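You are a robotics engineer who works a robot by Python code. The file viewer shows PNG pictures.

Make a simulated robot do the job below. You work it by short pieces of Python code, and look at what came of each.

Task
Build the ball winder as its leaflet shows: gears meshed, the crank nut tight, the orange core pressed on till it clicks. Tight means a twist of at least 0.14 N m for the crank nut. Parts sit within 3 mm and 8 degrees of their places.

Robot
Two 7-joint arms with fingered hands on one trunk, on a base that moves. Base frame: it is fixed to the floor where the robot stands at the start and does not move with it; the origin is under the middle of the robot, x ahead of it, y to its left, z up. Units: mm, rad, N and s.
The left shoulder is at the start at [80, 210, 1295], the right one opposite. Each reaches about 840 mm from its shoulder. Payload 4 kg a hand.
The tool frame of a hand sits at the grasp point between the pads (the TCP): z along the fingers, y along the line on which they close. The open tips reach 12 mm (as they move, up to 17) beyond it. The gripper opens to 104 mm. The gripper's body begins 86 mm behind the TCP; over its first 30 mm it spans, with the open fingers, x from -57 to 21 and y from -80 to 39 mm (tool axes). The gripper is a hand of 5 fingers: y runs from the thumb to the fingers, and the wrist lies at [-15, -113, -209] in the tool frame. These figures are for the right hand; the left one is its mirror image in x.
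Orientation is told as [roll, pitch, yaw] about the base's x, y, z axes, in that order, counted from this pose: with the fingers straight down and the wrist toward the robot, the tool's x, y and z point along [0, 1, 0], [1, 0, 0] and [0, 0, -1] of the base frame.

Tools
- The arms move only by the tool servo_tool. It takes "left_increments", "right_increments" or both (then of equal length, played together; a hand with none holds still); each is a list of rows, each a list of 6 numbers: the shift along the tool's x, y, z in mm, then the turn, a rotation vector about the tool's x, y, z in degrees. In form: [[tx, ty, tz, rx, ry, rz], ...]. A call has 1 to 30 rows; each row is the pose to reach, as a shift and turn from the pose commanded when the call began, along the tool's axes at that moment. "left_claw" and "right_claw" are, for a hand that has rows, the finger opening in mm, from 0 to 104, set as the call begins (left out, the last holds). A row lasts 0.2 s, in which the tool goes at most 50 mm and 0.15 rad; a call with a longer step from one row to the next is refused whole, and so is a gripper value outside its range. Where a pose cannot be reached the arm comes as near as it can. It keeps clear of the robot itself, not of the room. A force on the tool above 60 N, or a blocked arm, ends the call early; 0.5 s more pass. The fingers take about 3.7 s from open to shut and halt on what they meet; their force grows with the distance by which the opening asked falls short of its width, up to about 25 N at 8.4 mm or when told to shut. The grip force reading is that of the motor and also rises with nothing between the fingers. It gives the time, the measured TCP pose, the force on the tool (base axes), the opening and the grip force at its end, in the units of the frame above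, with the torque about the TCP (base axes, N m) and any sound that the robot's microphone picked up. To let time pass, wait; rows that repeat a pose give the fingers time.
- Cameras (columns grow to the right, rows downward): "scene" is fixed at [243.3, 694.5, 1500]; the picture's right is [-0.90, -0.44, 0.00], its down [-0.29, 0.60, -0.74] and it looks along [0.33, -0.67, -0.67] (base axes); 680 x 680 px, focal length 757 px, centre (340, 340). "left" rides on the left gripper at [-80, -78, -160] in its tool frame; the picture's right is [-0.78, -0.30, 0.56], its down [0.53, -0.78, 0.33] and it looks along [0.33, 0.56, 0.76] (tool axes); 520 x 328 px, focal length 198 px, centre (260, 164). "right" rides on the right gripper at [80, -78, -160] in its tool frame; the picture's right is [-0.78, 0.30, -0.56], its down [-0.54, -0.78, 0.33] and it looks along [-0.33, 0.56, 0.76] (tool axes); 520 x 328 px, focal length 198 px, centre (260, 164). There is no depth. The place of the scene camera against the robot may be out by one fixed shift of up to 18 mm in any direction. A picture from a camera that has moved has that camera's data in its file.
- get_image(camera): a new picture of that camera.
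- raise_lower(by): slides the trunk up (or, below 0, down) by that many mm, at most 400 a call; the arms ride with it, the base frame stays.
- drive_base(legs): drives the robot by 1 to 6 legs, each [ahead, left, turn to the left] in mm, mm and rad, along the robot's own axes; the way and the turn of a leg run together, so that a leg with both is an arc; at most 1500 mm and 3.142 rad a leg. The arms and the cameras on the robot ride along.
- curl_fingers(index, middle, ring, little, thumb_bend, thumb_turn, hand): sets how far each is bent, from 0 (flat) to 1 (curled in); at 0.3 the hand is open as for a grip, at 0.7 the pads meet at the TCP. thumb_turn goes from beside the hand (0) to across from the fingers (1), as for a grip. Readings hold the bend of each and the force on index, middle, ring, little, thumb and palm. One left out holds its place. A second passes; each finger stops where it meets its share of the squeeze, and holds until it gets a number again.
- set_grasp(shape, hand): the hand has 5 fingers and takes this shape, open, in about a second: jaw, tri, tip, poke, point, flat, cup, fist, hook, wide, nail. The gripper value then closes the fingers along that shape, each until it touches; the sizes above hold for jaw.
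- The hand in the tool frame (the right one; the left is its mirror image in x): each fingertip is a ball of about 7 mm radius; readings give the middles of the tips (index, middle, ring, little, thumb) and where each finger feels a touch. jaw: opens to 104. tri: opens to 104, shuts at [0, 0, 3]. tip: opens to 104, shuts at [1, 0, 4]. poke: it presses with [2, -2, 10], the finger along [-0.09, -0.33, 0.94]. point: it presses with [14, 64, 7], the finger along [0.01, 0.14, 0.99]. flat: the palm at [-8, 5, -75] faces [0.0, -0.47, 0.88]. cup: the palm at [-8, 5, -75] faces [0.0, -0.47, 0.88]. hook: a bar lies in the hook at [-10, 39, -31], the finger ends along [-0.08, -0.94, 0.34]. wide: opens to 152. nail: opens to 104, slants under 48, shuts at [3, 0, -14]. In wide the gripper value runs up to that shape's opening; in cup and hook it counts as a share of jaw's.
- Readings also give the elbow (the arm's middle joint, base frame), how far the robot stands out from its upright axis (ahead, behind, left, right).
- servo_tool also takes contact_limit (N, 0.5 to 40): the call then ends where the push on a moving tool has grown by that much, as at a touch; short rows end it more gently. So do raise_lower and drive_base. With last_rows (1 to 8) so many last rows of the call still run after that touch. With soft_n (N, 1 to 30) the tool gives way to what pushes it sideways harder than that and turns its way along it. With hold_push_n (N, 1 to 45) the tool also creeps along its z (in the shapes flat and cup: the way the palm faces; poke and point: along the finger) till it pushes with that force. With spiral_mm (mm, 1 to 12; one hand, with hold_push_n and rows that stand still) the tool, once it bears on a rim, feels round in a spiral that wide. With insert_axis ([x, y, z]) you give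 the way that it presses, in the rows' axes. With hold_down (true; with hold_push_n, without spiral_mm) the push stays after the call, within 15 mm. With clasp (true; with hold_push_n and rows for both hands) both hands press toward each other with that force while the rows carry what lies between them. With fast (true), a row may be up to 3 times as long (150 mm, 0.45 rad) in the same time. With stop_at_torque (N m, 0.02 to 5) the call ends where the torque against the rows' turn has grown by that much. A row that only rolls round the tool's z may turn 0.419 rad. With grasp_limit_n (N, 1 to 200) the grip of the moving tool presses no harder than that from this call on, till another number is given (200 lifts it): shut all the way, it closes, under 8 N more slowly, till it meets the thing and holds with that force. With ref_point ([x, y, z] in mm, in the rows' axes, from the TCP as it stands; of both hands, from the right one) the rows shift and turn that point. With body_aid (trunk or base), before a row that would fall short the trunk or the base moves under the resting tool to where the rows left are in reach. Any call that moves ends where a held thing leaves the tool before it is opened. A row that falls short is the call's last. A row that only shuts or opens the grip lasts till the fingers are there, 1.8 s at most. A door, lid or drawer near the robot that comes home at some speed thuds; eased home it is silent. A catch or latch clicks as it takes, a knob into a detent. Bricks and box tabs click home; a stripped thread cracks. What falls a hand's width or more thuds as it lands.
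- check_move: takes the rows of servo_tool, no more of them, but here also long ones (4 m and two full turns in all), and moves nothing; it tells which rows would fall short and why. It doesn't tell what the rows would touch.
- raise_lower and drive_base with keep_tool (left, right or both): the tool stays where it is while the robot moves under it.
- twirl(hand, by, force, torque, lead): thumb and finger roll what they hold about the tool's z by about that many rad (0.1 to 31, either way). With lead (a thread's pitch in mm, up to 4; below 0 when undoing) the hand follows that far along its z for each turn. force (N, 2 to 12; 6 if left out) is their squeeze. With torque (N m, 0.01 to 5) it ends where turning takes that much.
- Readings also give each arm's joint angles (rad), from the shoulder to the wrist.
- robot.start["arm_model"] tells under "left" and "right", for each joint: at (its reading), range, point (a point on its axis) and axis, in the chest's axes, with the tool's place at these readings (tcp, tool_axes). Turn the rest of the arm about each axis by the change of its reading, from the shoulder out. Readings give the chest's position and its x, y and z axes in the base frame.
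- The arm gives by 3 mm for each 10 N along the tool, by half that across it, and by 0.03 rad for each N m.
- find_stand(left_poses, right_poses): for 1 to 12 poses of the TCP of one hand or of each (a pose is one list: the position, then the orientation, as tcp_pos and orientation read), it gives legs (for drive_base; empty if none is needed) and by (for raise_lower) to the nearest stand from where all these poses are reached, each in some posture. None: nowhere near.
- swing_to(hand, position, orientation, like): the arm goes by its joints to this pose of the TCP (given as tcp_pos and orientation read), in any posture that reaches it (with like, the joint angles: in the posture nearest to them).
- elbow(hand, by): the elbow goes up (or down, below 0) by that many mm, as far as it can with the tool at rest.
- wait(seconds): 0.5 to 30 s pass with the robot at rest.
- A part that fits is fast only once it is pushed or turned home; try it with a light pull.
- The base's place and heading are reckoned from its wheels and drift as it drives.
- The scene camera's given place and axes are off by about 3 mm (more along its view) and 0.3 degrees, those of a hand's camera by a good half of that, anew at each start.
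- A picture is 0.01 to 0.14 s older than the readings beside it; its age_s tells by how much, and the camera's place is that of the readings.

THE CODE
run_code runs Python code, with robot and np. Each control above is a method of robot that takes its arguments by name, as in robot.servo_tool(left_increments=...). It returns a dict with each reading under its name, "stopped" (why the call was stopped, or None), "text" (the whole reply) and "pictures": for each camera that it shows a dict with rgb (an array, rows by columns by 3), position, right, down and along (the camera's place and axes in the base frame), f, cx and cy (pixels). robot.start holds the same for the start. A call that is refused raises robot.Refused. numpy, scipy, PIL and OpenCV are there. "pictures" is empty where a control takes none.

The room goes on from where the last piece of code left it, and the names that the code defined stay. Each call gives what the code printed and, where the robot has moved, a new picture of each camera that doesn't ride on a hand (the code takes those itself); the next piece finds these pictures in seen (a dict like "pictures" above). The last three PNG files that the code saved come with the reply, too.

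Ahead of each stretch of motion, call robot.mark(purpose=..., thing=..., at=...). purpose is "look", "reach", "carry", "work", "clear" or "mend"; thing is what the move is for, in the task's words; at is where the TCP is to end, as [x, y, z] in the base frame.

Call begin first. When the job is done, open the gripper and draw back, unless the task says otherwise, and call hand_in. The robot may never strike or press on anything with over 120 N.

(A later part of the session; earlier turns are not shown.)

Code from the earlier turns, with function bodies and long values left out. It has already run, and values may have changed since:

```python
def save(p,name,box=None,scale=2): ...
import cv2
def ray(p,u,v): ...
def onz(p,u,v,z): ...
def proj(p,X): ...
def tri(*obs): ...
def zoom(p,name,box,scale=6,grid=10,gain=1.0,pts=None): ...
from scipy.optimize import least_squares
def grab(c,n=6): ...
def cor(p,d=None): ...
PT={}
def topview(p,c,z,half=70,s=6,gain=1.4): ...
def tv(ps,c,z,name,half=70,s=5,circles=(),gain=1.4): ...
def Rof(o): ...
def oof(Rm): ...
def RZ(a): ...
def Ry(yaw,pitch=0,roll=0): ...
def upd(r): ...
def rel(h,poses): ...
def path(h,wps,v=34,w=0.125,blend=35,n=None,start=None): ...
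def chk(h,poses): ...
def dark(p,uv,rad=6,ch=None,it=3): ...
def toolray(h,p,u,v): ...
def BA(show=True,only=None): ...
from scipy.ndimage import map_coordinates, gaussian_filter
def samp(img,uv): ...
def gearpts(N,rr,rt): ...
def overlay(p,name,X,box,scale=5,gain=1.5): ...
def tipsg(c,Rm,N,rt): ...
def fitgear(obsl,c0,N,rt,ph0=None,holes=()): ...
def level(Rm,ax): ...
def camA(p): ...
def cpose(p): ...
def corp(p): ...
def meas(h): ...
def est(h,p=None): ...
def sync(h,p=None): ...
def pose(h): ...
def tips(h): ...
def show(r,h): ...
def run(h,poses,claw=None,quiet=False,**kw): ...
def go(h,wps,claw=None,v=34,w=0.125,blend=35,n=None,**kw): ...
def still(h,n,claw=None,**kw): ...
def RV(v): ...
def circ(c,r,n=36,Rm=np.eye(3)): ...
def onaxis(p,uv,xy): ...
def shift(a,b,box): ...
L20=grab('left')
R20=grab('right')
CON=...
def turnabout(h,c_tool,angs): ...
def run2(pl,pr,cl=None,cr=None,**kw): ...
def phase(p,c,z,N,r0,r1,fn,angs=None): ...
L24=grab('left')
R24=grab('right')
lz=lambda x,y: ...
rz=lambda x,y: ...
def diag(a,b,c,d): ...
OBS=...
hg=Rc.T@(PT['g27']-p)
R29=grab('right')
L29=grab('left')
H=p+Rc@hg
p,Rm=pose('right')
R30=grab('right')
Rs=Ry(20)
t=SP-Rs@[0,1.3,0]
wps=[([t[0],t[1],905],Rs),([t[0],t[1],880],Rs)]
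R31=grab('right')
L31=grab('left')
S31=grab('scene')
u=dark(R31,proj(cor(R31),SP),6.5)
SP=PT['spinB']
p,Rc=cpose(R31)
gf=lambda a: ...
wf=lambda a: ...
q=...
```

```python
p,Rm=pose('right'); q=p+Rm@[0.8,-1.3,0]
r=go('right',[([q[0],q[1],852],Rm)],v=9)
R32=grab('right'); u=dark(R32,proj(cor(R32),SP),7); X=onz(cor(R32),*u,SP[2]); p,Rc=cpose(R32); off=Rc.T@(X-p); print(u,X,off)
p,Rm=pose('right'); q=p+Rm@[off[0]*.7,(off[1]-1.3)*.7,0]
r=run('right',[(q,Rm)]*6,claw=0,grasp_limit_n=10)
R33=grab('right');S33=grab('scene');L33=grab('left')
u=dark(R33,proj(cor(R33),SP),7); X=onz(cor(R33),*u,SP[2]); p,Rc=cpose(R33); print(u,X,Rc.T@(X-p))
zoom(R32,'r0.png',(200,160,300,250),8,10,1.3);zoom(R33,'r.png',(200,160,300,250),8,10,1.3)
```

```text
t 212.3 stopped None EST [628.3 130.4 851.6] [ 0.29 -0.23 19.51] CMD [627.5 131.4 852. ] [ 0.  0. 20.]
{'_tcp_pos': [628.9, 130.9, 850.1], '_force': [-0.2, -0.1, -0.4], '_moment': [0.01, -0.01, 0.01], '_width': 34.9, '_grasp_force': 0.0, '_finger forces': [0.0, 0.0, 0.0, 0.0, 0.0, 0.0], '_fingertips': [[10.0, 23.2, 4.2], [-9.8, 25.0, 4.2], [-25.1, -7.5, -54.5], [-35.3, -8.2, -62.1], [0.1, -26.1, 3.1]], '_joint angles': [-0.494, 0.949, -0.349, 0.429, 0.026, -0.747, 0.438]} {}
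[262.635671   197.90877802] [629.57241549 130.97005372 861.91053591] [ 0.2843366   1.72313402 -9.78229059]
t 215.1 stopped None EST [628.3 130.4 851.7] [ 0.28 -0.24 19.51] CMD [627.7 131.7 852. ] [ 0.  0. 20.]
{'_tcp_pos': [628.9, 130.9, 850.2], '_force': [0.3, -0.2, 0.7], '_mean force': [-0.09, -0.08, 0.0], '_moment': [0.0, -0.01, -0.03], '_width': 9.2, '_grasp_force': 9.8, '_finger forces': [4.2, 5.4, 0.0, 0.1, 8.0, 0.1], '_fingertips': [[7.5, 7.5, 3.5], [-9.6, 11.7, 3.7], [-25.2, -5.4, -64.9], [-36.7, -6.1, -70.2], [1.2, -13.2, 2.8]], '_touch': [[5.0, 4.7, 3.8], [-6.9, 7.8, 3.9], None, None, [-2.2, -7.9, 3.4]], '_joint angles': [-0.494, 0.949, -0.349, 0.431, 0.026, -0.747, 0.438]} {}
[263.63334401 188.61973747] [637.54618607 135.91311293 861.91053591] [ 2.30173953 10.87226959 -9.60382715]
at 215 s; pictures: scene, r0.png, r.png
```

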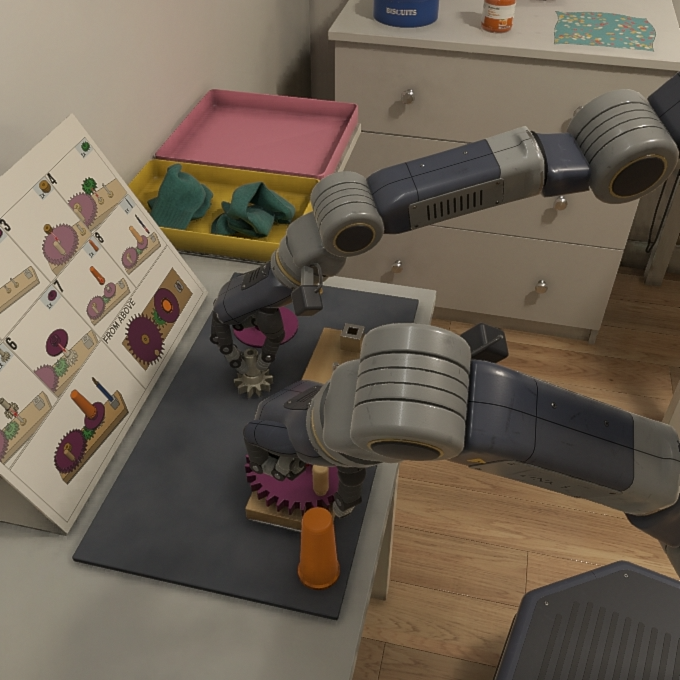

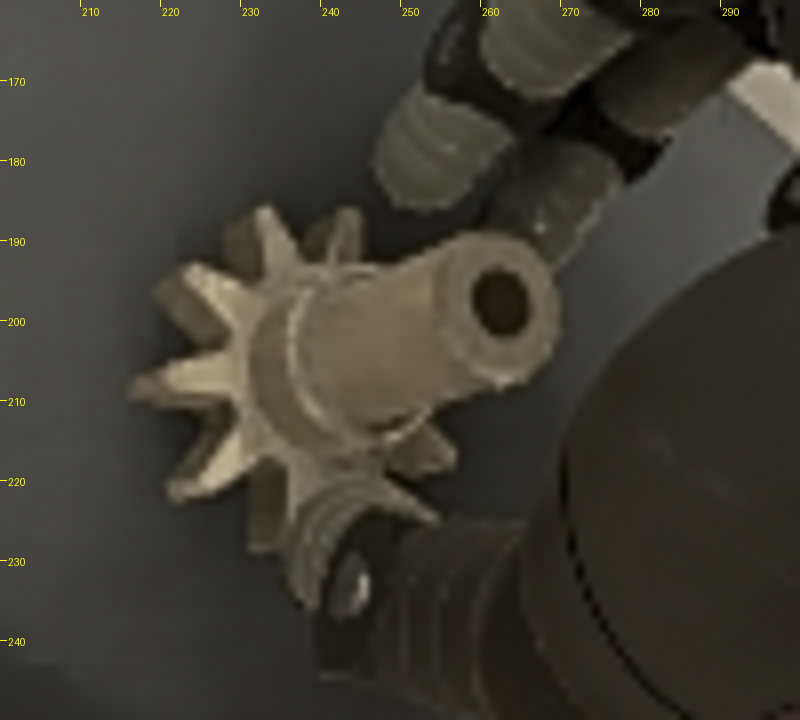

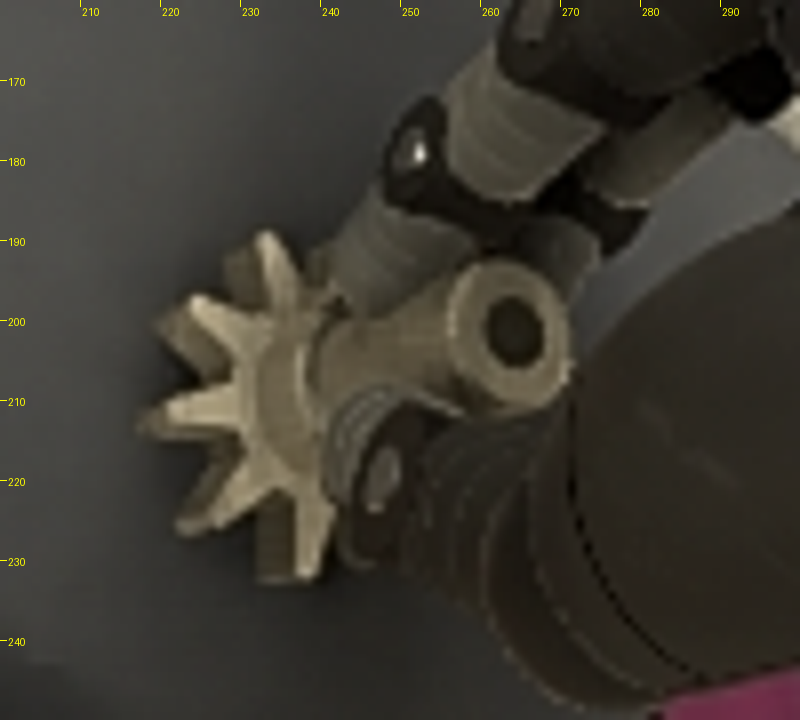

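```python
u=dark(R33,(264.3,201.3),6); X=onz(cor(R33),*u,SP[2]); p,Rc=cpose(R33); hs=Rc.T@(X-p); print(u,hs)
Rt=Ry(28); P3=PT['pin3B']; t=P3-Rt@hs
robot.mark(purpose='carry',thing='white spindle gear',at=[round(t[0]),round(t[1]),879])
p,Rm=pose('right')
r=go('right',[([p[0],p[1],941],Rm),([t[0],t[1],941],Rt),([t[0],t[1],930],Rt)],v=24,blend=30)
R34=grab('right');L34=grab('left');S34=grab('scene')
p,Rc=cpose(R34); H=p+Rc@hs; print(H,P3,dark(R34,(264.3,201.3),6))
overlay(R34,'r.png',np.vstack([circ(PT['w3B'],11),PT['pin2B'],PT['nutB'],P3]),(180,165,290,250),10)
overlay(L34,'l.png',np.vstack([H,P3]),(300,10,380,110),10)
overlay(S34,'s.png',np.vstack([H,P3]),(300,290,370,380),10)
```

```text
[264.32586002 201.55480427] [-2.67501583 -0.55606822 -9.69088767]
t 217.7 stopped None EST [523.  110.4 929.7] [ 0.07 -0.1  27.68] CMD [521.8 110.6 930. ] [ 0.  0. 28.]
{'_tcp_pos': [523.0, 109.7, 928.3], '_force': [1.1, 0.3, -0.6], '_moment': [-0.01, 0.01, -0.03], '_width': 9.1, '_grasp_force': 9.8, '_finger forces': [3.6, 5.7, 0.1, 0.1, 8.2, 0.1], '_fingertips': [[7.5, 7.5, 3.5], [-9.6, 11.7, 3.7], [-25.9, -5.2, -66.2], [-36.8, -5.0, -70.4], [0.5, -13.3, 3.4]], '_touch': [[4.7, 4.7, 4.4], [-7.6, 7.9, 4.4], None, None, [-1.9, -7.7, 3.5]], '_joint angles': [-0.391, 0.604, -0.379, 1.285, 0.04, -1.223, 0.291]} {}
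[523.76267987 108.03203932 939.8499418 ] [522.52678801 107.96326999 870.51182528] [264.52706693 201.51244376]
at 218 s; pictures: scene, r.png, l.png, s.png
```

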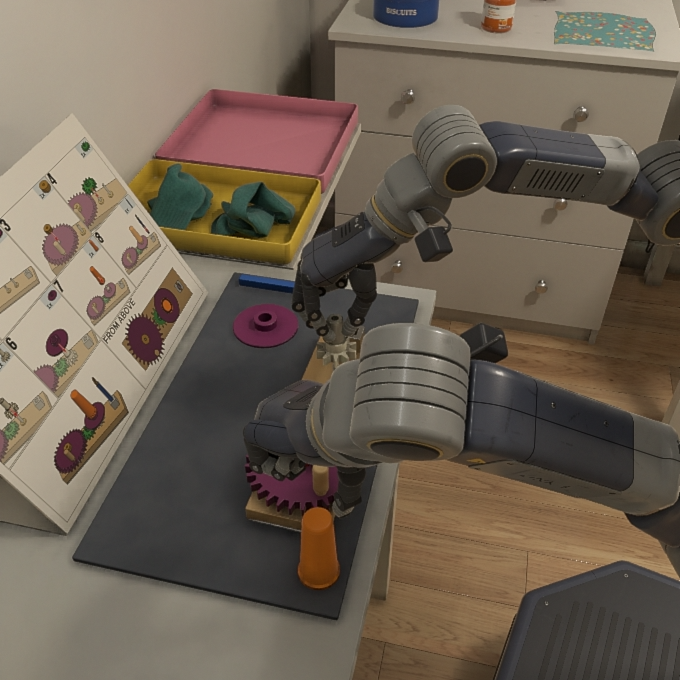

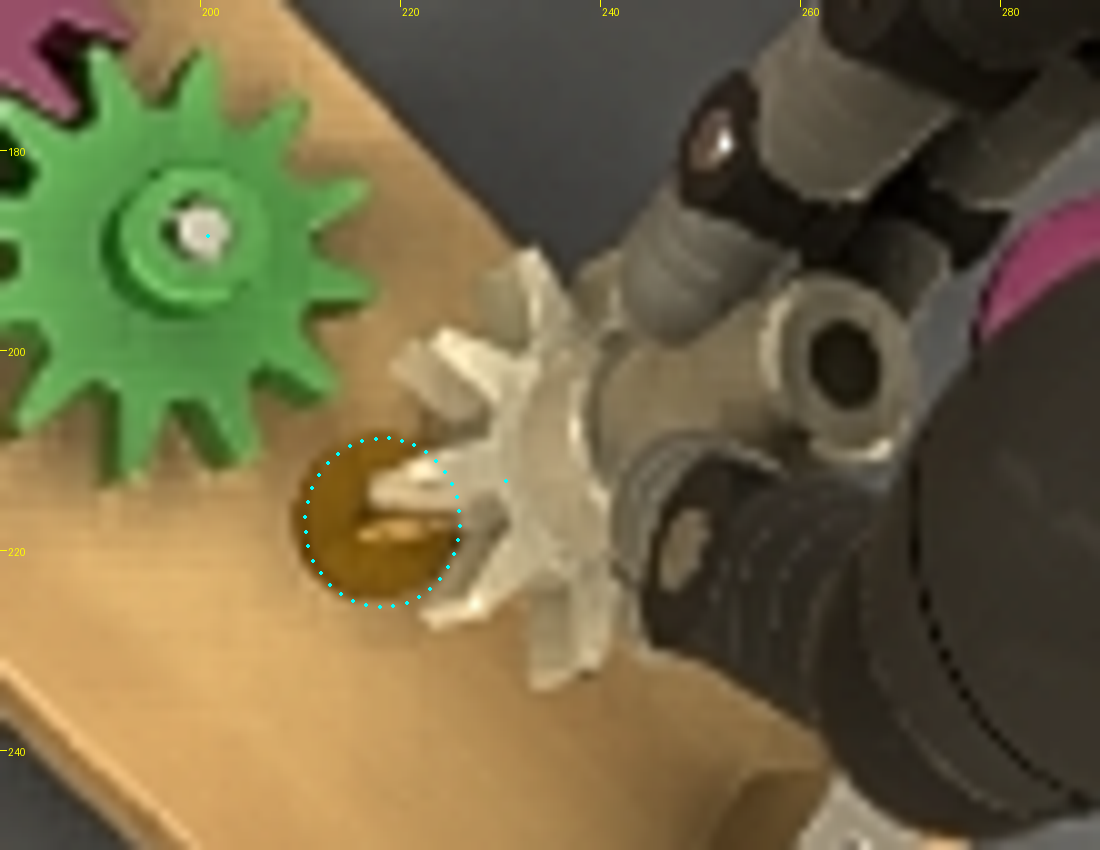

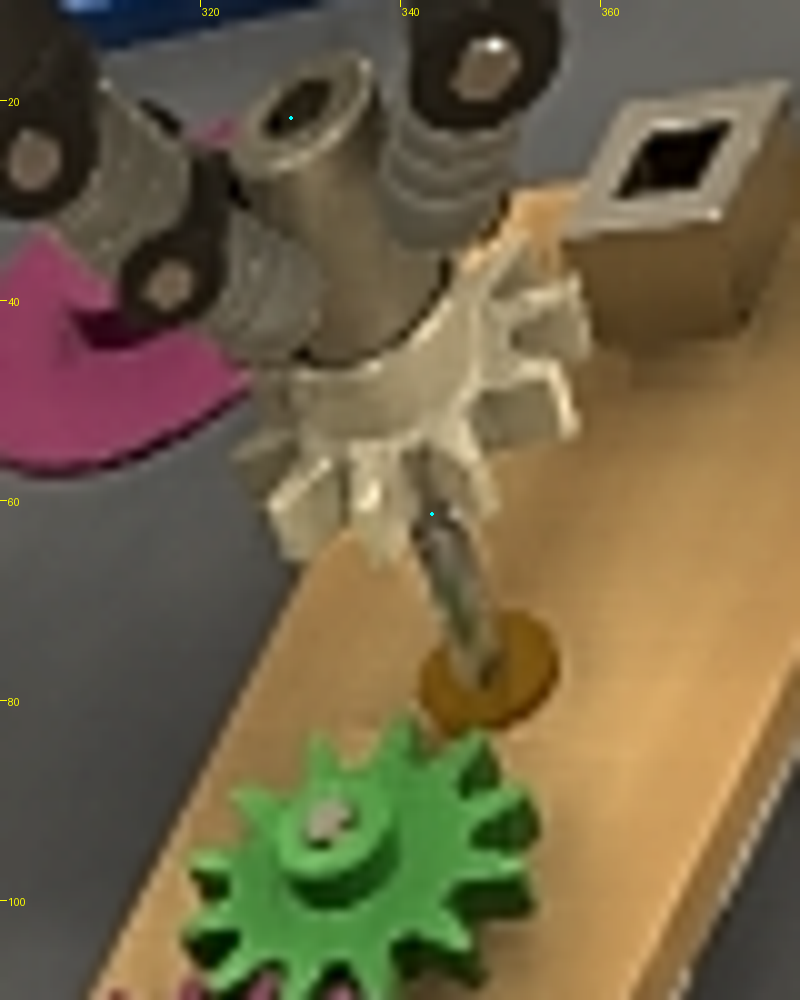

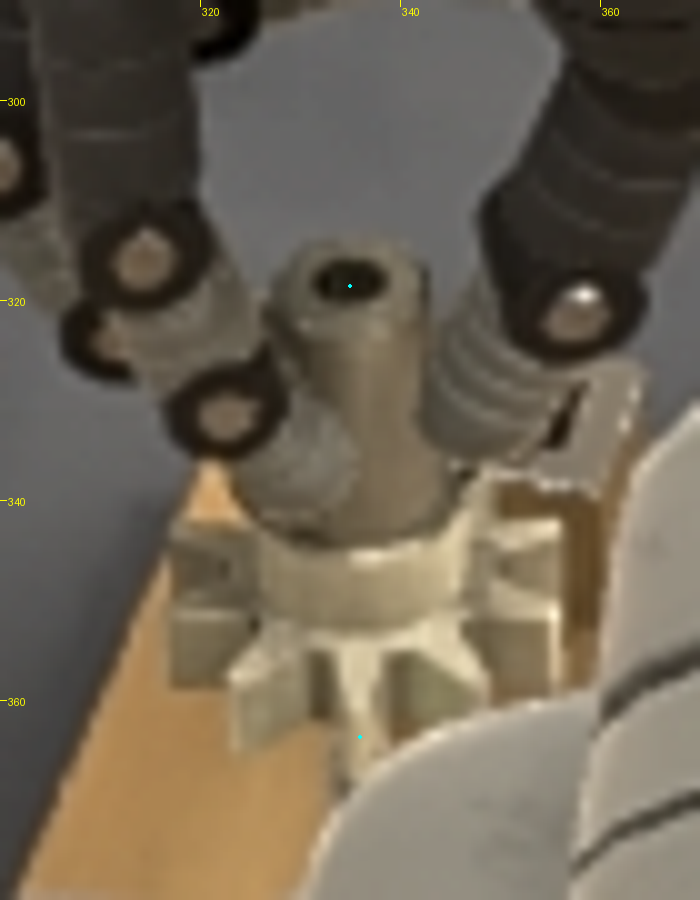

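```python
sh=shift(L24,L34,(280,120,350,190))[0]; print(sh)
OBS+=[('pin2B',R34,(200.4,188.0),.3),('w3B',R34,(217.7,216.6),.5),('nutB',L34,np.array(lz(434,477))+sh,.3),('w3B',L34,np.array(lz(594,228))+sh,.4),('sockB',L34,np.array(lz(666,24))+sh,.4),('pin3B',L34,np.array(lz(574,166))+sh,.5),
('s34',R34,(264.53,201.5),.3),('s34',L34,(329.8,21.2),.4),('s34',S34,(335,318.2),.3)]
BA(only=['s34','pin3B','w3B','pin2B'])
def fitmodel(obsl,model,x0s,w=None):
    def f(x):
        Rm=RV([x[3],x[4],0])@RZ(x[5]);r=[]
        for p,key,uv,wt in obsl:
            q=proj(corp(p),x[:3]+model[key]@Rm.T)
            for u in np.array(uv).reshape(-1,2): r+=list(wt*(q[np.argmin(np.linalg.norm(q-u,axis=1))]-u))
        return np.array(r)
    b=min((least_squares(f,x0,loss='soft_l1') for x0 in x0s),key=lambda s:s.cost); return b.x,np.sqrt(np.mean(b.fun**2))
MS={'t':tipsg(np.array([0,0,12.]),np.eye(3),10,24),'b':tipsg(np.zeros(3),np.eye(3),10,24),'h':np.array([[0,0,55.7]])}
A=lambda l,o:np.array(l)/10+o
ol=[(R34,'t',A([(532,250),(438,333),(416,470),(472,605),(597,668)],(180,165)),1),(R34,'b',A([(488,278),(394,365),(369,492),(428,625),(540,690)],(180,165)),1),(R34,'h',(264.53,201.5),3),
(S34,'t',A([(172,524),(168,612),(233,682),(358,707),(480,678),(556,610),(560,524)],(300,290)),1),(S34,'b',A([(170,686),(240,750),(558,686)],(300,290)),1),(S34,'h',(335,318.2),3),
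(L34,'t',A([(235,457),(272,510),(367,503),(556,366),(576,283)],(300,10)),1),(L34,'b',A([(295,557),(385,563),(495,508),(574,433),(588,350)],(300,10)),1),(L34,'h',(329.8,21.2),2)]
np.set_printoptions(suppress=True)
for hh in (55,56,57):
    MS['h']=np.array([[0,0,hh]]); x,e=fitmodel(ol,MS,[[523,108,884,0,0,a] for a in (0,9,18,27)]); print(hh,x.round(2),e)
```

```text
[ 0.18 -0.11]
cost 44.34956100520858
scene [ 6.96  6.25  9.83  0.16  0.24 -0.06]
left [-0.17 -0.85  0.02  0.02 -0.01  0.19]
right [-0.71 -1.54 -0.29 -0.08  0.08  0.19]
pin2B [514.1 152.3 858.4] [('l', [0.3, 0.1]), ('r', [-0.3, -0.0]), ('l', [-0.1, -0.0]), ('l', [-0.2, -0.0]), ('r', [0.0, 0.1])]
pin3B [522.3 108.  870.5] [('l', [0.4, 0.5]), ('r', [-0.2, -0.1]), ('l', [-0.2, -0.1]), ('r', [-0.1, -0.4]), ('l', [-0.3, -0.1])]
s34 [523.9 107.2 939.7] [('r', [-0.0, 0.1]), ('l', [-0.2, -0.0]), ('s', [0.0, 0.0])]
w3B [522.2 108.  833.9] [('l', [-0.3, 0.2]), ('r', [0.0, 0.1]), ('l', [0.1, 0.2]), ('r', [0.8, -0.5]), ('r', [0.4, 0.1]), ('l', [0.0, 0.2])]
55 [522.39 106.31 884.73  -0.94   1.6    6.11] 0.39029523156708146
56 [522.73 105.94 884.23  -1.52   0.97   6.01] 0.440334490810968
57 [523.03 105.63 883.82  -2.06   0.34   5.95] 0.5423087471110796
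at 218 s; pictures: none, as the robot has not moved
```

```python
res=[]
for hh in (53,53.5,54,54.5,55,55.5):
    MS['h']=np.array([[0,0,hh]]); x,e=fitmodel(ol,MS,[[523,106,884,0,0,6]]); res.append((e,hh,x)); print(hh,x.round(2),round(e,3))
e,hh,x=[q for q in res if q[1]==54.5][0]; MS['h']=np.array([[0,0,hh]])
P3=PT['pin3B']
def correct(h,pic,cur,dR,tgt):
    # turn the held thing by dR about its point cur and bring that point to tgt
    pa,Ra=cpose(pic); p,Rm=pose(h)
    return p+(np.array(tgt)+dR@(pa-cur)-pa),dR@Rm
pa,Ra=cpose(R34); sb=Ra.T@(x[:3]-pa); sh_=Ra.T@(PT['s34']-pa)
dR=RZ(-1.6)@RV([-x[3],-x[4],0])
q,Rn=correct('right',R34,x[:3],dR,[P3[0],P3[1],875])
r=go('right',[(q,Rn)],v=5)
R35=grab('right');L35=grab('left');S35=grab('scene')
pa,Ra=cpose(R35); print(pa+Ra@sb,pa+Ra@sh_,P3)
H=pa+Ra@sh_
print(onz(cor(S35),*dark(S35,proj(cor(S35),H),5),H[2]),onz(corp(L34),*dark(L35,proj(corp(L34),H),4.5),H[2]))
```

```text
53 [521.78 106.97 885.59   0.34   2.88   6.33] 0.518
53.5 [521.91 106.83 885.43   0.01   2.56   6.28] 0.46
54 [522.06 106.67 885.22  -0.31   2.24   6.22] 0.418
54.5 [522.22 106.5  884.98  -0.63   1.92   6.16] 0.394
55 [522.39 106.31 884.73  -0.94   1.6    6.11] 0.39
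55.5 [522.56 106.12 884.47  -1.24   1.28   6.06] 0.407
t 218.9 stopped None EST [521.5 110.7 919.8] [-0.51 -1.89 26.29] CMD [520.5 111.6 920.1] [-0.35 -1.99 26.41]
{'_tcp_pos': [522.2, 111.8, 918.9], '_force': [0.4, -0.8, -0.8], '_moment': [-0.02, 0.04, 0.0], '_width': 9.1, '_grasp_force': 9.7, '_finger forces': [3.7, 5.7, 0.1, 0.1, 8.2, 0.0], '_fingertips': [[7.5, 7.5, 3.5], [-9.6, 11.7, 3.7], [-25.9, -5.2, -66.2], [-36.8, -5.0, -70.4], [0.5, -13.3, 3.4]], '_touch': [[5.1, 4.5, 4.0], [-8.1, 8.2, 4.7], None, None, [-1.9, -7.8, 3.1]], '_joint angles': [-0.401, 0.571, -0.387, 1.29, -0.016, -1.178, 0.34]} {}
[521.83844231 106.43661549 874.83571716] [521.76266191 106.83131194 929.54998324] [522.32537627 108.00423829 870.47287722]
[522.01067079 107.7365505  929.54998324] [522.40233444 107.60637765 929.54998324]
at 219 s; pictures: scene
```

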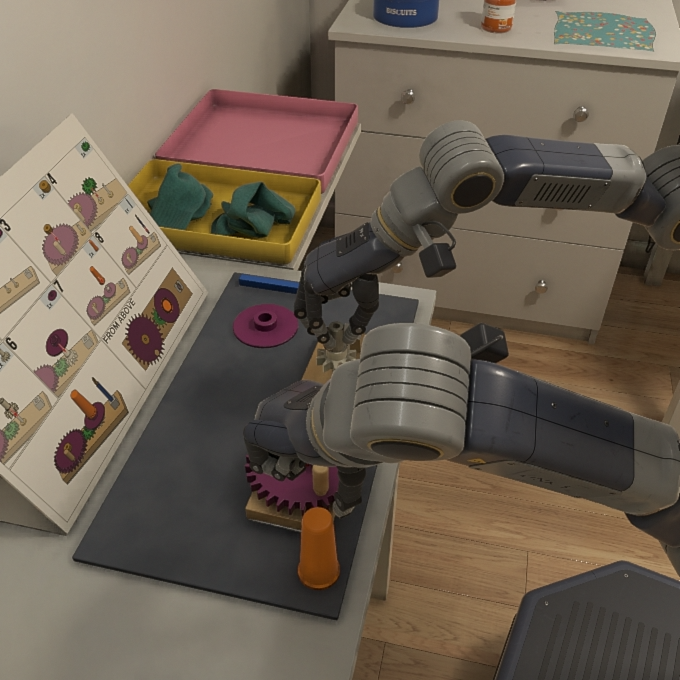

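```python
p,Rm=pose('right'); q=p+[0.1,0.7,0]
r=go('right',[(q+[0,0,-2],Rm),([q[0],q[1],876],Rm)],v=3,blend=1,contact_limit=2.5)
R36=grab('right');L36=grab('left')
pa,Ra=cpose(R36); print(pa+Ra@sb,pa+Ra@sh_,dark(R36,(264.5,201.5),6))
zoom(R36,'r.png',(180,160,290,250),9,10,1.4);zoom(L36,'l.png',(300,30,380,120),10,10,1.5)
```

```text
t 222.8 stopped stopped in row 17 (right hand): the force on the tool changed by as much as was asked; the commanded pose now lies on the row's line, as far along as the tool got EST [521.7 111.7 879.5] [-0.54 -1.84 26.32] CMD [521.7 111.7 879.5] [-0.54 -1.84 26.32]
{'_tcp_pos': [521.4, 111.7, 879.4], '_force': [0.7, -0.8, 0.1], '_moment': [0.01, 0.0, 0.02], '_width': 9.8, '_grasp_force': 9.2, '_finger forces': [3.3, 6.5, 0.1, 0.0, 8.4, 0.0], '_fingertips': [[9.3, 7.1, 4.1], [-8.5, 12.4, 3.3], [-25.9, -5.2, -66.2], [-36.8, -5.0, -70.4], [0.5, -13.3, 3.4]], '_touch': [[5.1, 4.7, 3.9], [-6.6, 7.6, 3.1], None, None, [-2.3, -8.6, 2.8]], '_joint angles': [-0.407, 0.536, -0.391, 1.199, -0.037, -1.056, 0.36]} {}
[522.41164915 107.73016184 834.30689167] [522.37549132 108.1959299  889.02063941] [264.52916309 201.63693175]
at 223 s; pictures: scene, r.png, l.png
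```

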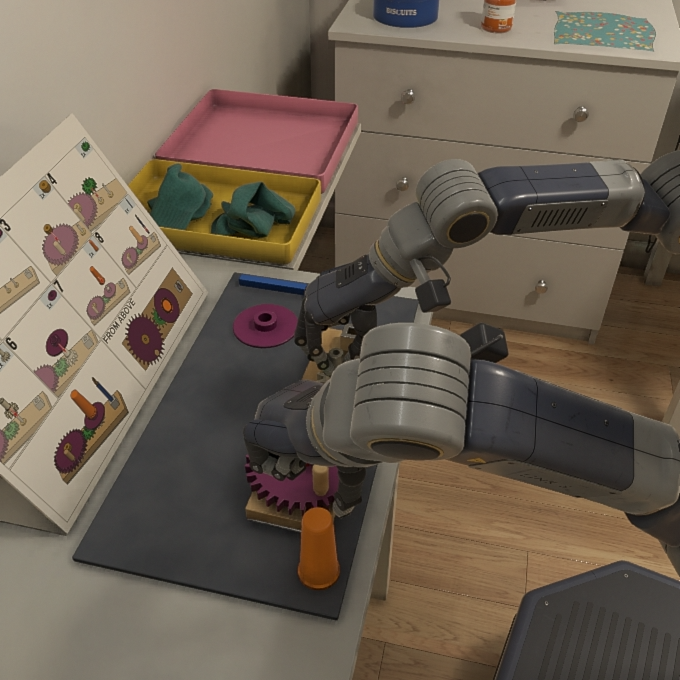

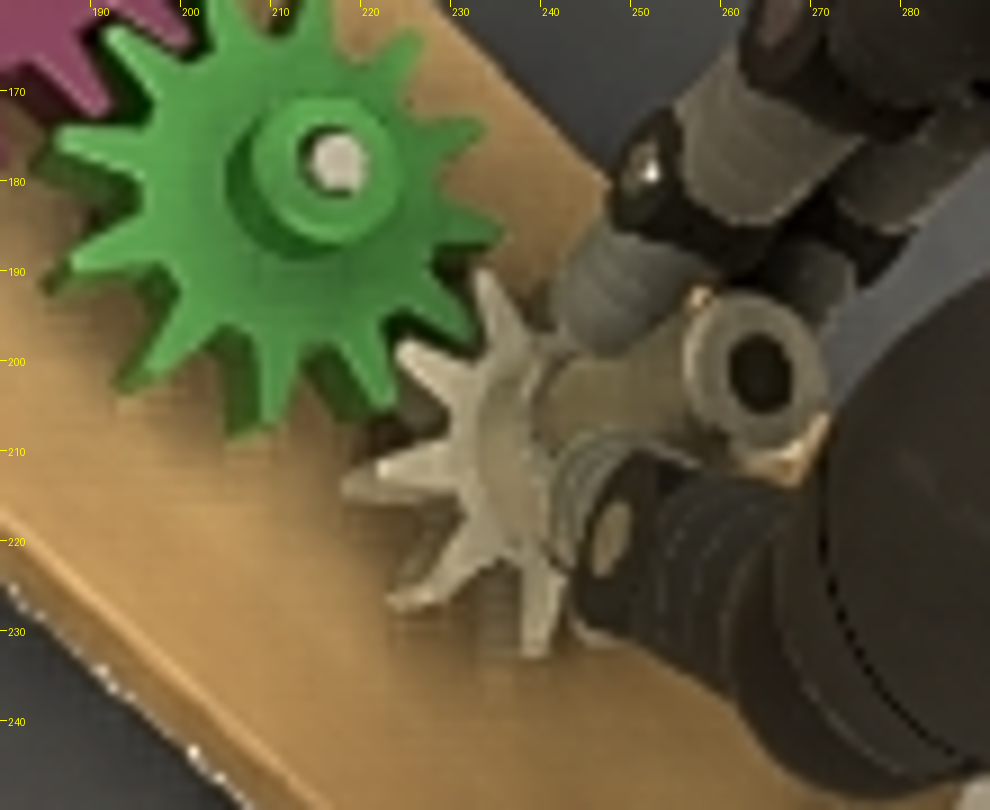

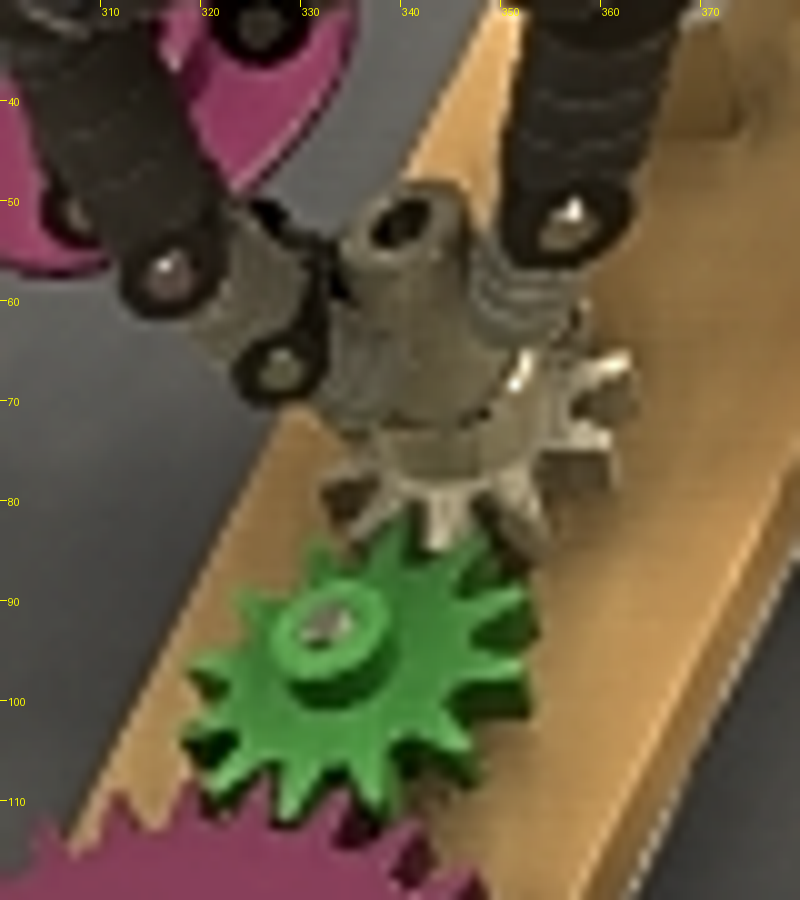

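```python
robot.mark(purpose='clear',thing='white spindle gear',at=[522,111,915])
p,Rm=pose('right')
r=run('right',[(p,Rm)]*2+[(p+[0,0,z],Rm) for z in (3,12,26,36)],claw=42)
R37=grab('right')
D=PT['discB']; Rd=Ry(15); t=D-Rd@[0,0.8,0]
robot.mark(purpose='reach',thing='purple disc',at=[round(t[0]),round(t[1]),824])
r=go('right',[([t[0]-12,t[1]+7,915],Rd),([t[0],t[1],846],Rd)])
R38=grab('right');L38=grab('left');S38=grab('scene')
zoom(R38,'r.png',(0,0,340,280),4,20,1.3)
zoom(S38,'s.png',(0,240,150,430),6,20,1.3)
```

```text
t 225.4 stopped None EST [520.1 111.1 914.1] [-0.54 -1.91 26.38] CMD [521.7 111.7 915.5] [-0.54 -1.84 26.32]
{'_tcp_pos': [519.6, 111.9, 913.4], '_force': [0.0, 0.0, 0.1], '_moment': [0.03, -0.01, 0.03], '_width': 42.0, '_grasp_force': 0.1, '_finger forces': [0.0, 0.0, 0.1, 0.0, 0.0, 0.1], '_fingertips': [[9.1, 27.3, 3.7], [-8.8, 28.7, 4.0], [-24.9, -6.9, -56.1], [-35.8, -7.9, -62.2], [0.4, -29.1, 2.7]], '_joint angles': [-0.403, 0.56, -0.384, 1.283, -0.021, -1.162, 0.342]} {}
t 227.5 stopped None EST [667.1  24.1 845.8] [ 0.52 -0.08 15.01] CMD [670.1  23.4 846. ] [ 0.  0. 15.]
{'_tcp_pos': [668.5, 23.1, 844.4], '_force': [-0.3, -0.3, -0.2], '_moment': [0.02, -0.02, 0.0], '_width': 42.0, '_grasp_force': 0.1, '_finger forces': [0.0, 0.0, 0.0, 0.1, 0.0, 0.0], '_fingertips': [[9.1, 27.3, 3.7], [-8.8, 28.7, 4.0], [-24.9, -6.9, -56.1], [-35.8, -7.9, -62.2], [0.4, -29.1, 2.7]], '_joint angles': [-0.295, 0.873, -0.269, 0.539, 0.065, -0.761, 0.246]} {}
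at 228 s; pictures: scene, r.png, s.png
```

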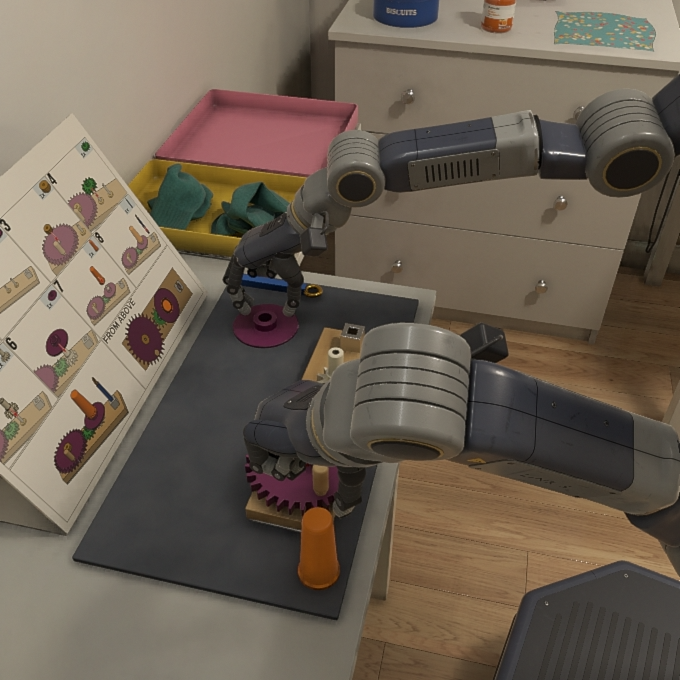

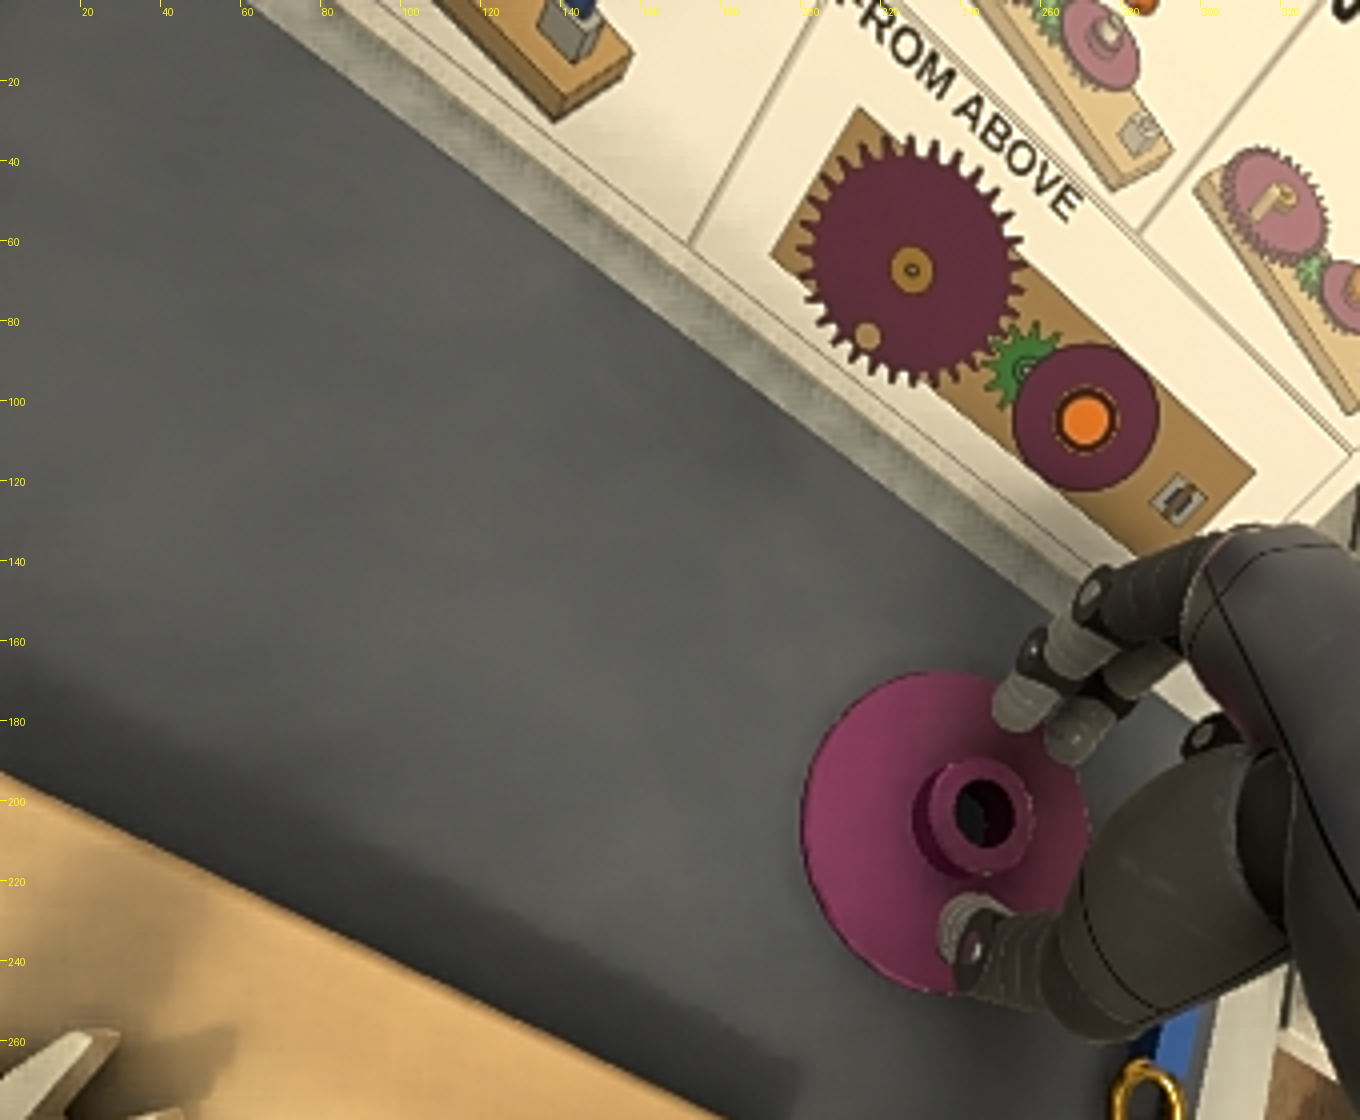

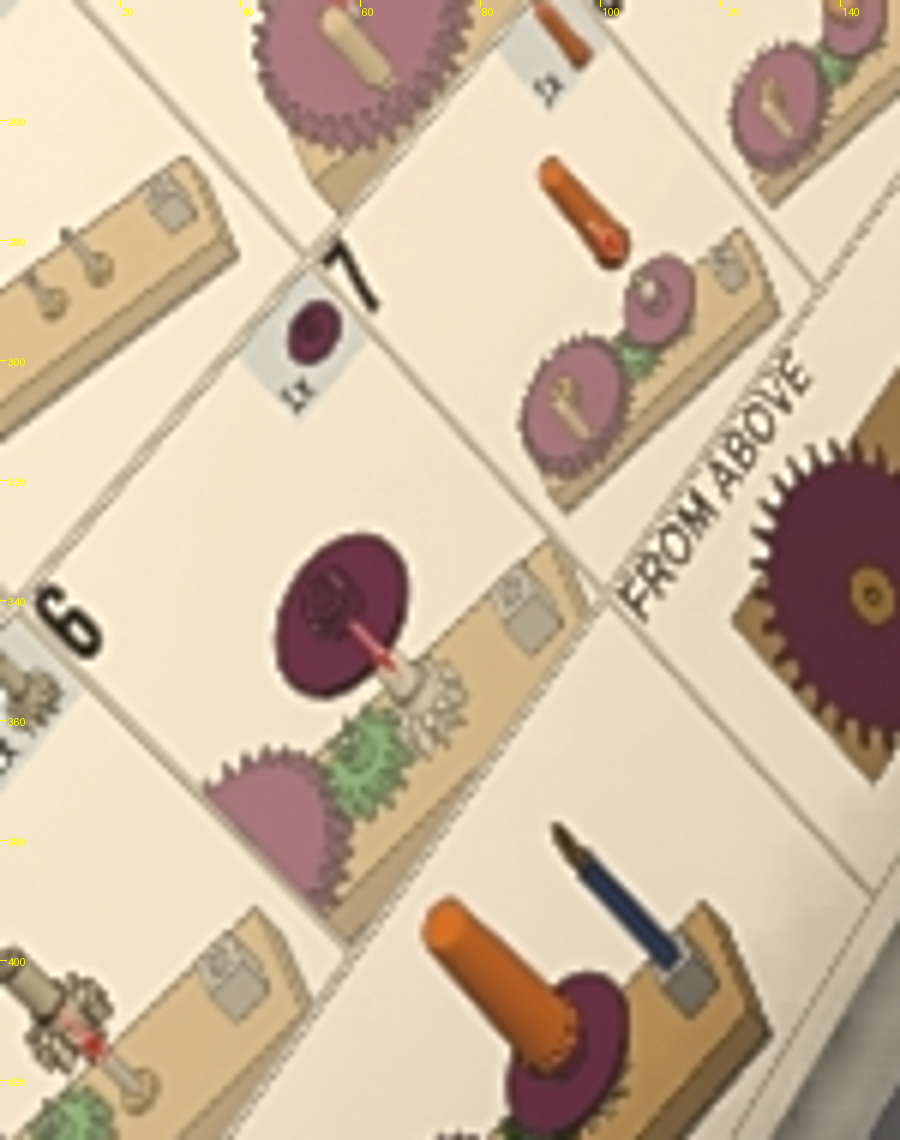

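```python
def ell(p,uv,fn,rmin,rmax,angs=np.arange(0,360,6),sign=1):
    g=gaussian_filter(fn(p['rgb'].astype(float)),0.5); rr=np.arange(rmin,rmax,0.1); pts=[]
    for a in np.radians(angs):
        q=np.array(uv)+rr[:,None]*[np.cos(a),np.sin(a)]; s=gaussian_filter(samp(g,q),4); pts.append(q[np.argmax(sign*np.gradient(s))])
    e=cv2.fitEllipse(np.array(pts,np.float32)); return np.array(e[0]),np.array(e[1])
red=lambda a:a[...,0]
u,ax_=ell(R38,(246,203.3),red,4,11); print(u,ax_)
OBS.append(('discB',R38,u,.3))
u=dark(R37,proj(cor(R37),[522.3,108,889]),6.5); OBS.append(('spinC',R37,u,.3))
OBS.append(('spinC',S38,dark(S38,proj(cor(S38),[522.3,108,889]),4.8),.3))
OBS.append(('spinC',L34,dark(L38,proj(cor(L38),[522.3,108,889]),4.5),.4))
CON.append(lambda X:(X['spinC'][:2]-X['pin3B'][:2])/.4)
BA(only=['discB','spinC','pin3B']); D=PT['discB']
pa,Ra=cpose(R38); off=Ra.T@(D-pa); print(off)
p,Rm=pose('right'); q=p+Rm@[off[0],off[1]-0.5,0]
r=go('right',[([q[0],q[1],834],Rm),([q[0],q[1],820],Rm)],v=4,blend=3,contact_limit=1.5,claw=45)
R39=grab('right'); u,_=ell(R39,proj(cor(R39),D),red,5,12); X=onz(cor(R39),*u,D[2]); pa,Ra=cpose(R39); off=Ra.T@(X-pa); print(u,X,off)
zoom(R39,'r.png',(195,150,305,260),8,10,1.5)
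```

```text
[246.15968323 203.41465759] [14.84123611 17.4162426 ]
cost 49.50247060180122
scene [ 6.69  5.35  9.66  0.11  0.25 -0.11]
left [-0.22 -0.95  0.08 -0.   -0.02  0.19]
right [-0.71 -1.77 -0.22 -0.07  0.07  0.17]
discB [670.5  24.2 822.6] [('l', [-0.6, -0.1]), ('r', [-0.4, 0.0]), ('s', [0.1, 0.1]), ('r', [-0.2, 0.4]), ('r', [0.3, 0.0])]
pin3B [522.4 108.2 870.6] [('l', [0.4, 0.4]), ('r', [-0.1, -0.2]), ('l', [-0.3, -0.1]), ('r', [-0.1, -0.4]), ('l', [-0.4, -0.2])]
spinC [522.6 108.2 890. ] [('r', [-0.2, -0.1]), ('s', [-0.0, -0.4]), ('l', [0.6, 0.4])]
[-1.58325697  3.62171746 23.60615788]
t 229.7 stopped stopped in row 8 (right hand): the force on the tool changed by as much as was asked; the commanded pose now lies on the row's line, as far along as the tool got EST [673.2  23.2 825. ] [ 0.42 -0.16 14.96] CMD [673.2  23.2 825. ] [ 0.42 -0.16 14.96]
{'_tcp_pos': [672.1, 23.3, 823.0], '_force': [-0.2, 0.1, 1.4], '_moment': [0.0, 0.02, 0.01], '_width': 44.0, '_grasp_force': 0.0, '_finger forces': [0.0, 0.0, 0.1, 0.0, 0.2, 0.1], '_fingertips': [[9.0, 30.1, 3.4], [-8.4, 29.0, 4.3], [-24.9, -6.9, -56.1], [-35.8, -7.9, -62.2], [0.3, -30.0, 2.8]], '_joint angles': [-0.312, 0.916, -0.264, 0.389, 0.072, -0.656, 0.243]} {}
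[254.05818176 202.71366882] [672.44420584  23.60898438 822.62455222] [ 0.75858681 -0.9711009   3.00117039]
at 230 s; pictures: scene, r.png
```

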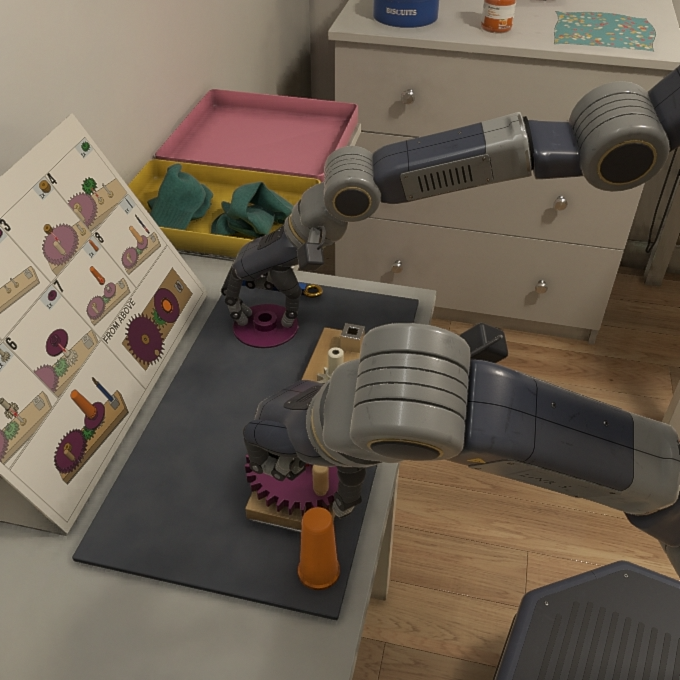

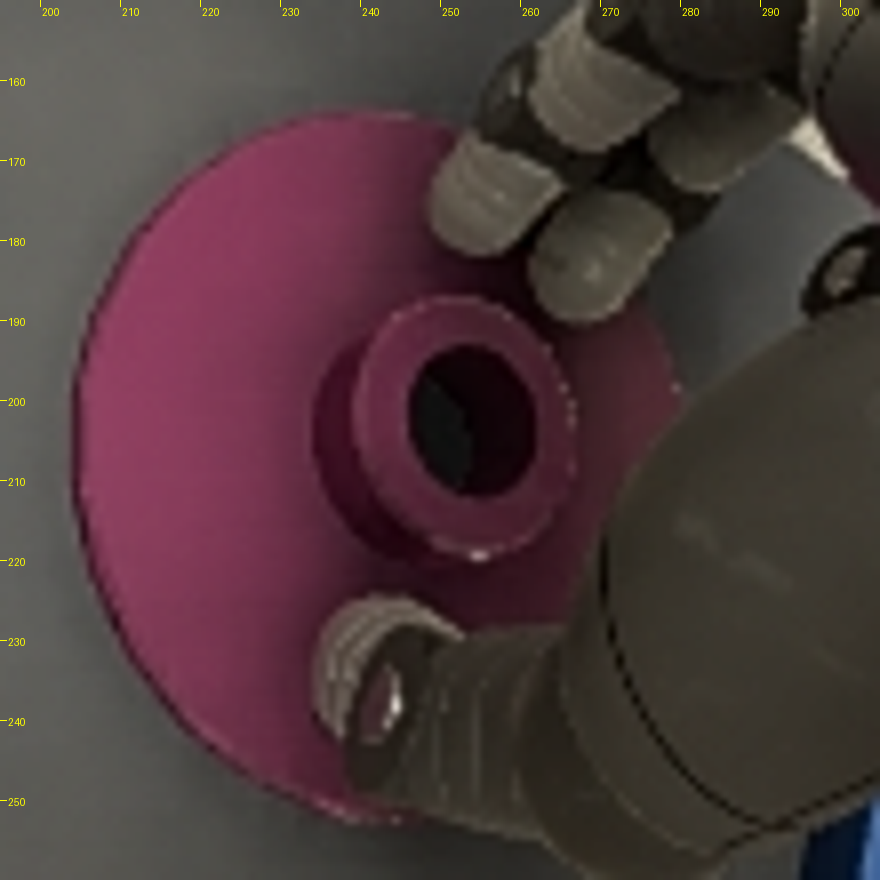

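```python
p,Rm=pose('right')
r=run('right',[(p+[0,0,0.2],Rm)]*5,claw=15,grasp_limit_n=11)
R40=grab('right'); u0,_=ell(R40,(254,203),red,5,13); X=onz(cor(R40),*u0,D[2]+1); pa,Ra=cpose(R40); hd=Ra.T@(X-pa); print(u0,X,hd)
SC=PT['spinC']; Rt=RZ(5)@Rm; t=SC-Rt@hd
robot.mark(purpose='carry',thing='purple disc',at=[round(t[0]),round(t[1]),876])
p,Rm=pose('right')
r=go('right',[(p+[0,0,12],Rm),([p[0]-25,p[1]+12,926],Rm),([t[0],t[1],930],Rt),([t[0],t[1],920],Rt)],v=24,blend=30)
R41=grab('right');L41=grab('left');S41=grab('scene')
pa,Ra=cpose(R41); H=pa+Ra@hd; print(H,SC,ell(R41,u0,red,5,13))
overlay(R41,'r.png',np.vstack([PT['pin2B'],PT['nutB'],SC]),(170,150,305,260),8)
overlay(L41,'l.png',np.vstack([H,SC]),(290,0,380,110),9)
overlay(S41,'s.png',np.vstack([H,SC]),(285,290,385,380),9)
```

```text
t 231.2 stopped None EST [673.2  23.1 824.7] [ 0.41 -0.19 14.96] CMD [673.2  23.2 825.2] [ 0.42 -0.16 14.96]
{'_tcp_pos': [672.1, 23.2, 822.8], '_force': [-0.3, -0.3, -0.5], '_mean force': [0.26, 0.09, 0.06], '_moment': [-0.04, 0.0, 0.03], '_width': 25.5, '_grasp_force': 10.9, '_finger forces': [5.1, 4.6, 0.1, 0.0, 10.2, 0.1], '_fingertips': [[8.8, 18.4, 4.4], [-9.3, 18.1, 4.5], [-24.9, -7.3, -62.3], [-35.8, -6.9, -68.8], [-0.4, -19.9, 2.8]], '_touch': [[7.1, 14.6, 3.7], [-6.4, 15.0, 3.8], None, None, [0.1, -15.0, 3.2]], '_joint angles': [-0.312, 0.916, -0.264, 0.391, 0.072, -0.654, 0.243]} {}
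[254.0123291  202.53593445] [671.86775599  24.08775943 823.62455222] [ 1.47469111 -1.40403446  1.77692803]
t 234.2 stopped None EST [522.7 107.5 921.6] [ 0.19  0.14 19.96] CMD [524.5 107.3 920. ] [ 0.42 -0.16 19.96]
{'_tcp_pos': [521.7, 108.0, 919.9], '_force': [0.4, -0.3, 0.6], '_moment': [0.04, 0.03, 0.01], '_width': 25.5, '_grasp_force': 11.4, '_finger forces': [5.1, 4.7, 0.0, 0.0, 10.3, 0.0], '_fingertips': [[8.8, 18.4, 4.4], [-9.3, 18.1, 4.5], [-25.2, -4.1, -66.2], [-36.9, -5.6, -71.7], [-0.4, -19.9, 2.8]], '_touch': [[6.7, 15.2, 3.7], [-5.4, 15.0, 3.8], None, None, [-0.4, -15.4, 3.4]], '_joint angles': [-0.445, 0.593, -0.344, 1.265, -0.072, -1.237, 0.447]} {}
[521.14913433 108.25177418 920.4272728 ] [522.64129175 108.18500333 889.98524934] (array([254.05557251, 202.88998413]), array([16.67097664, 22.61232376]))
at 234 s; pictures: scene, r.png, l.png, s.png
```

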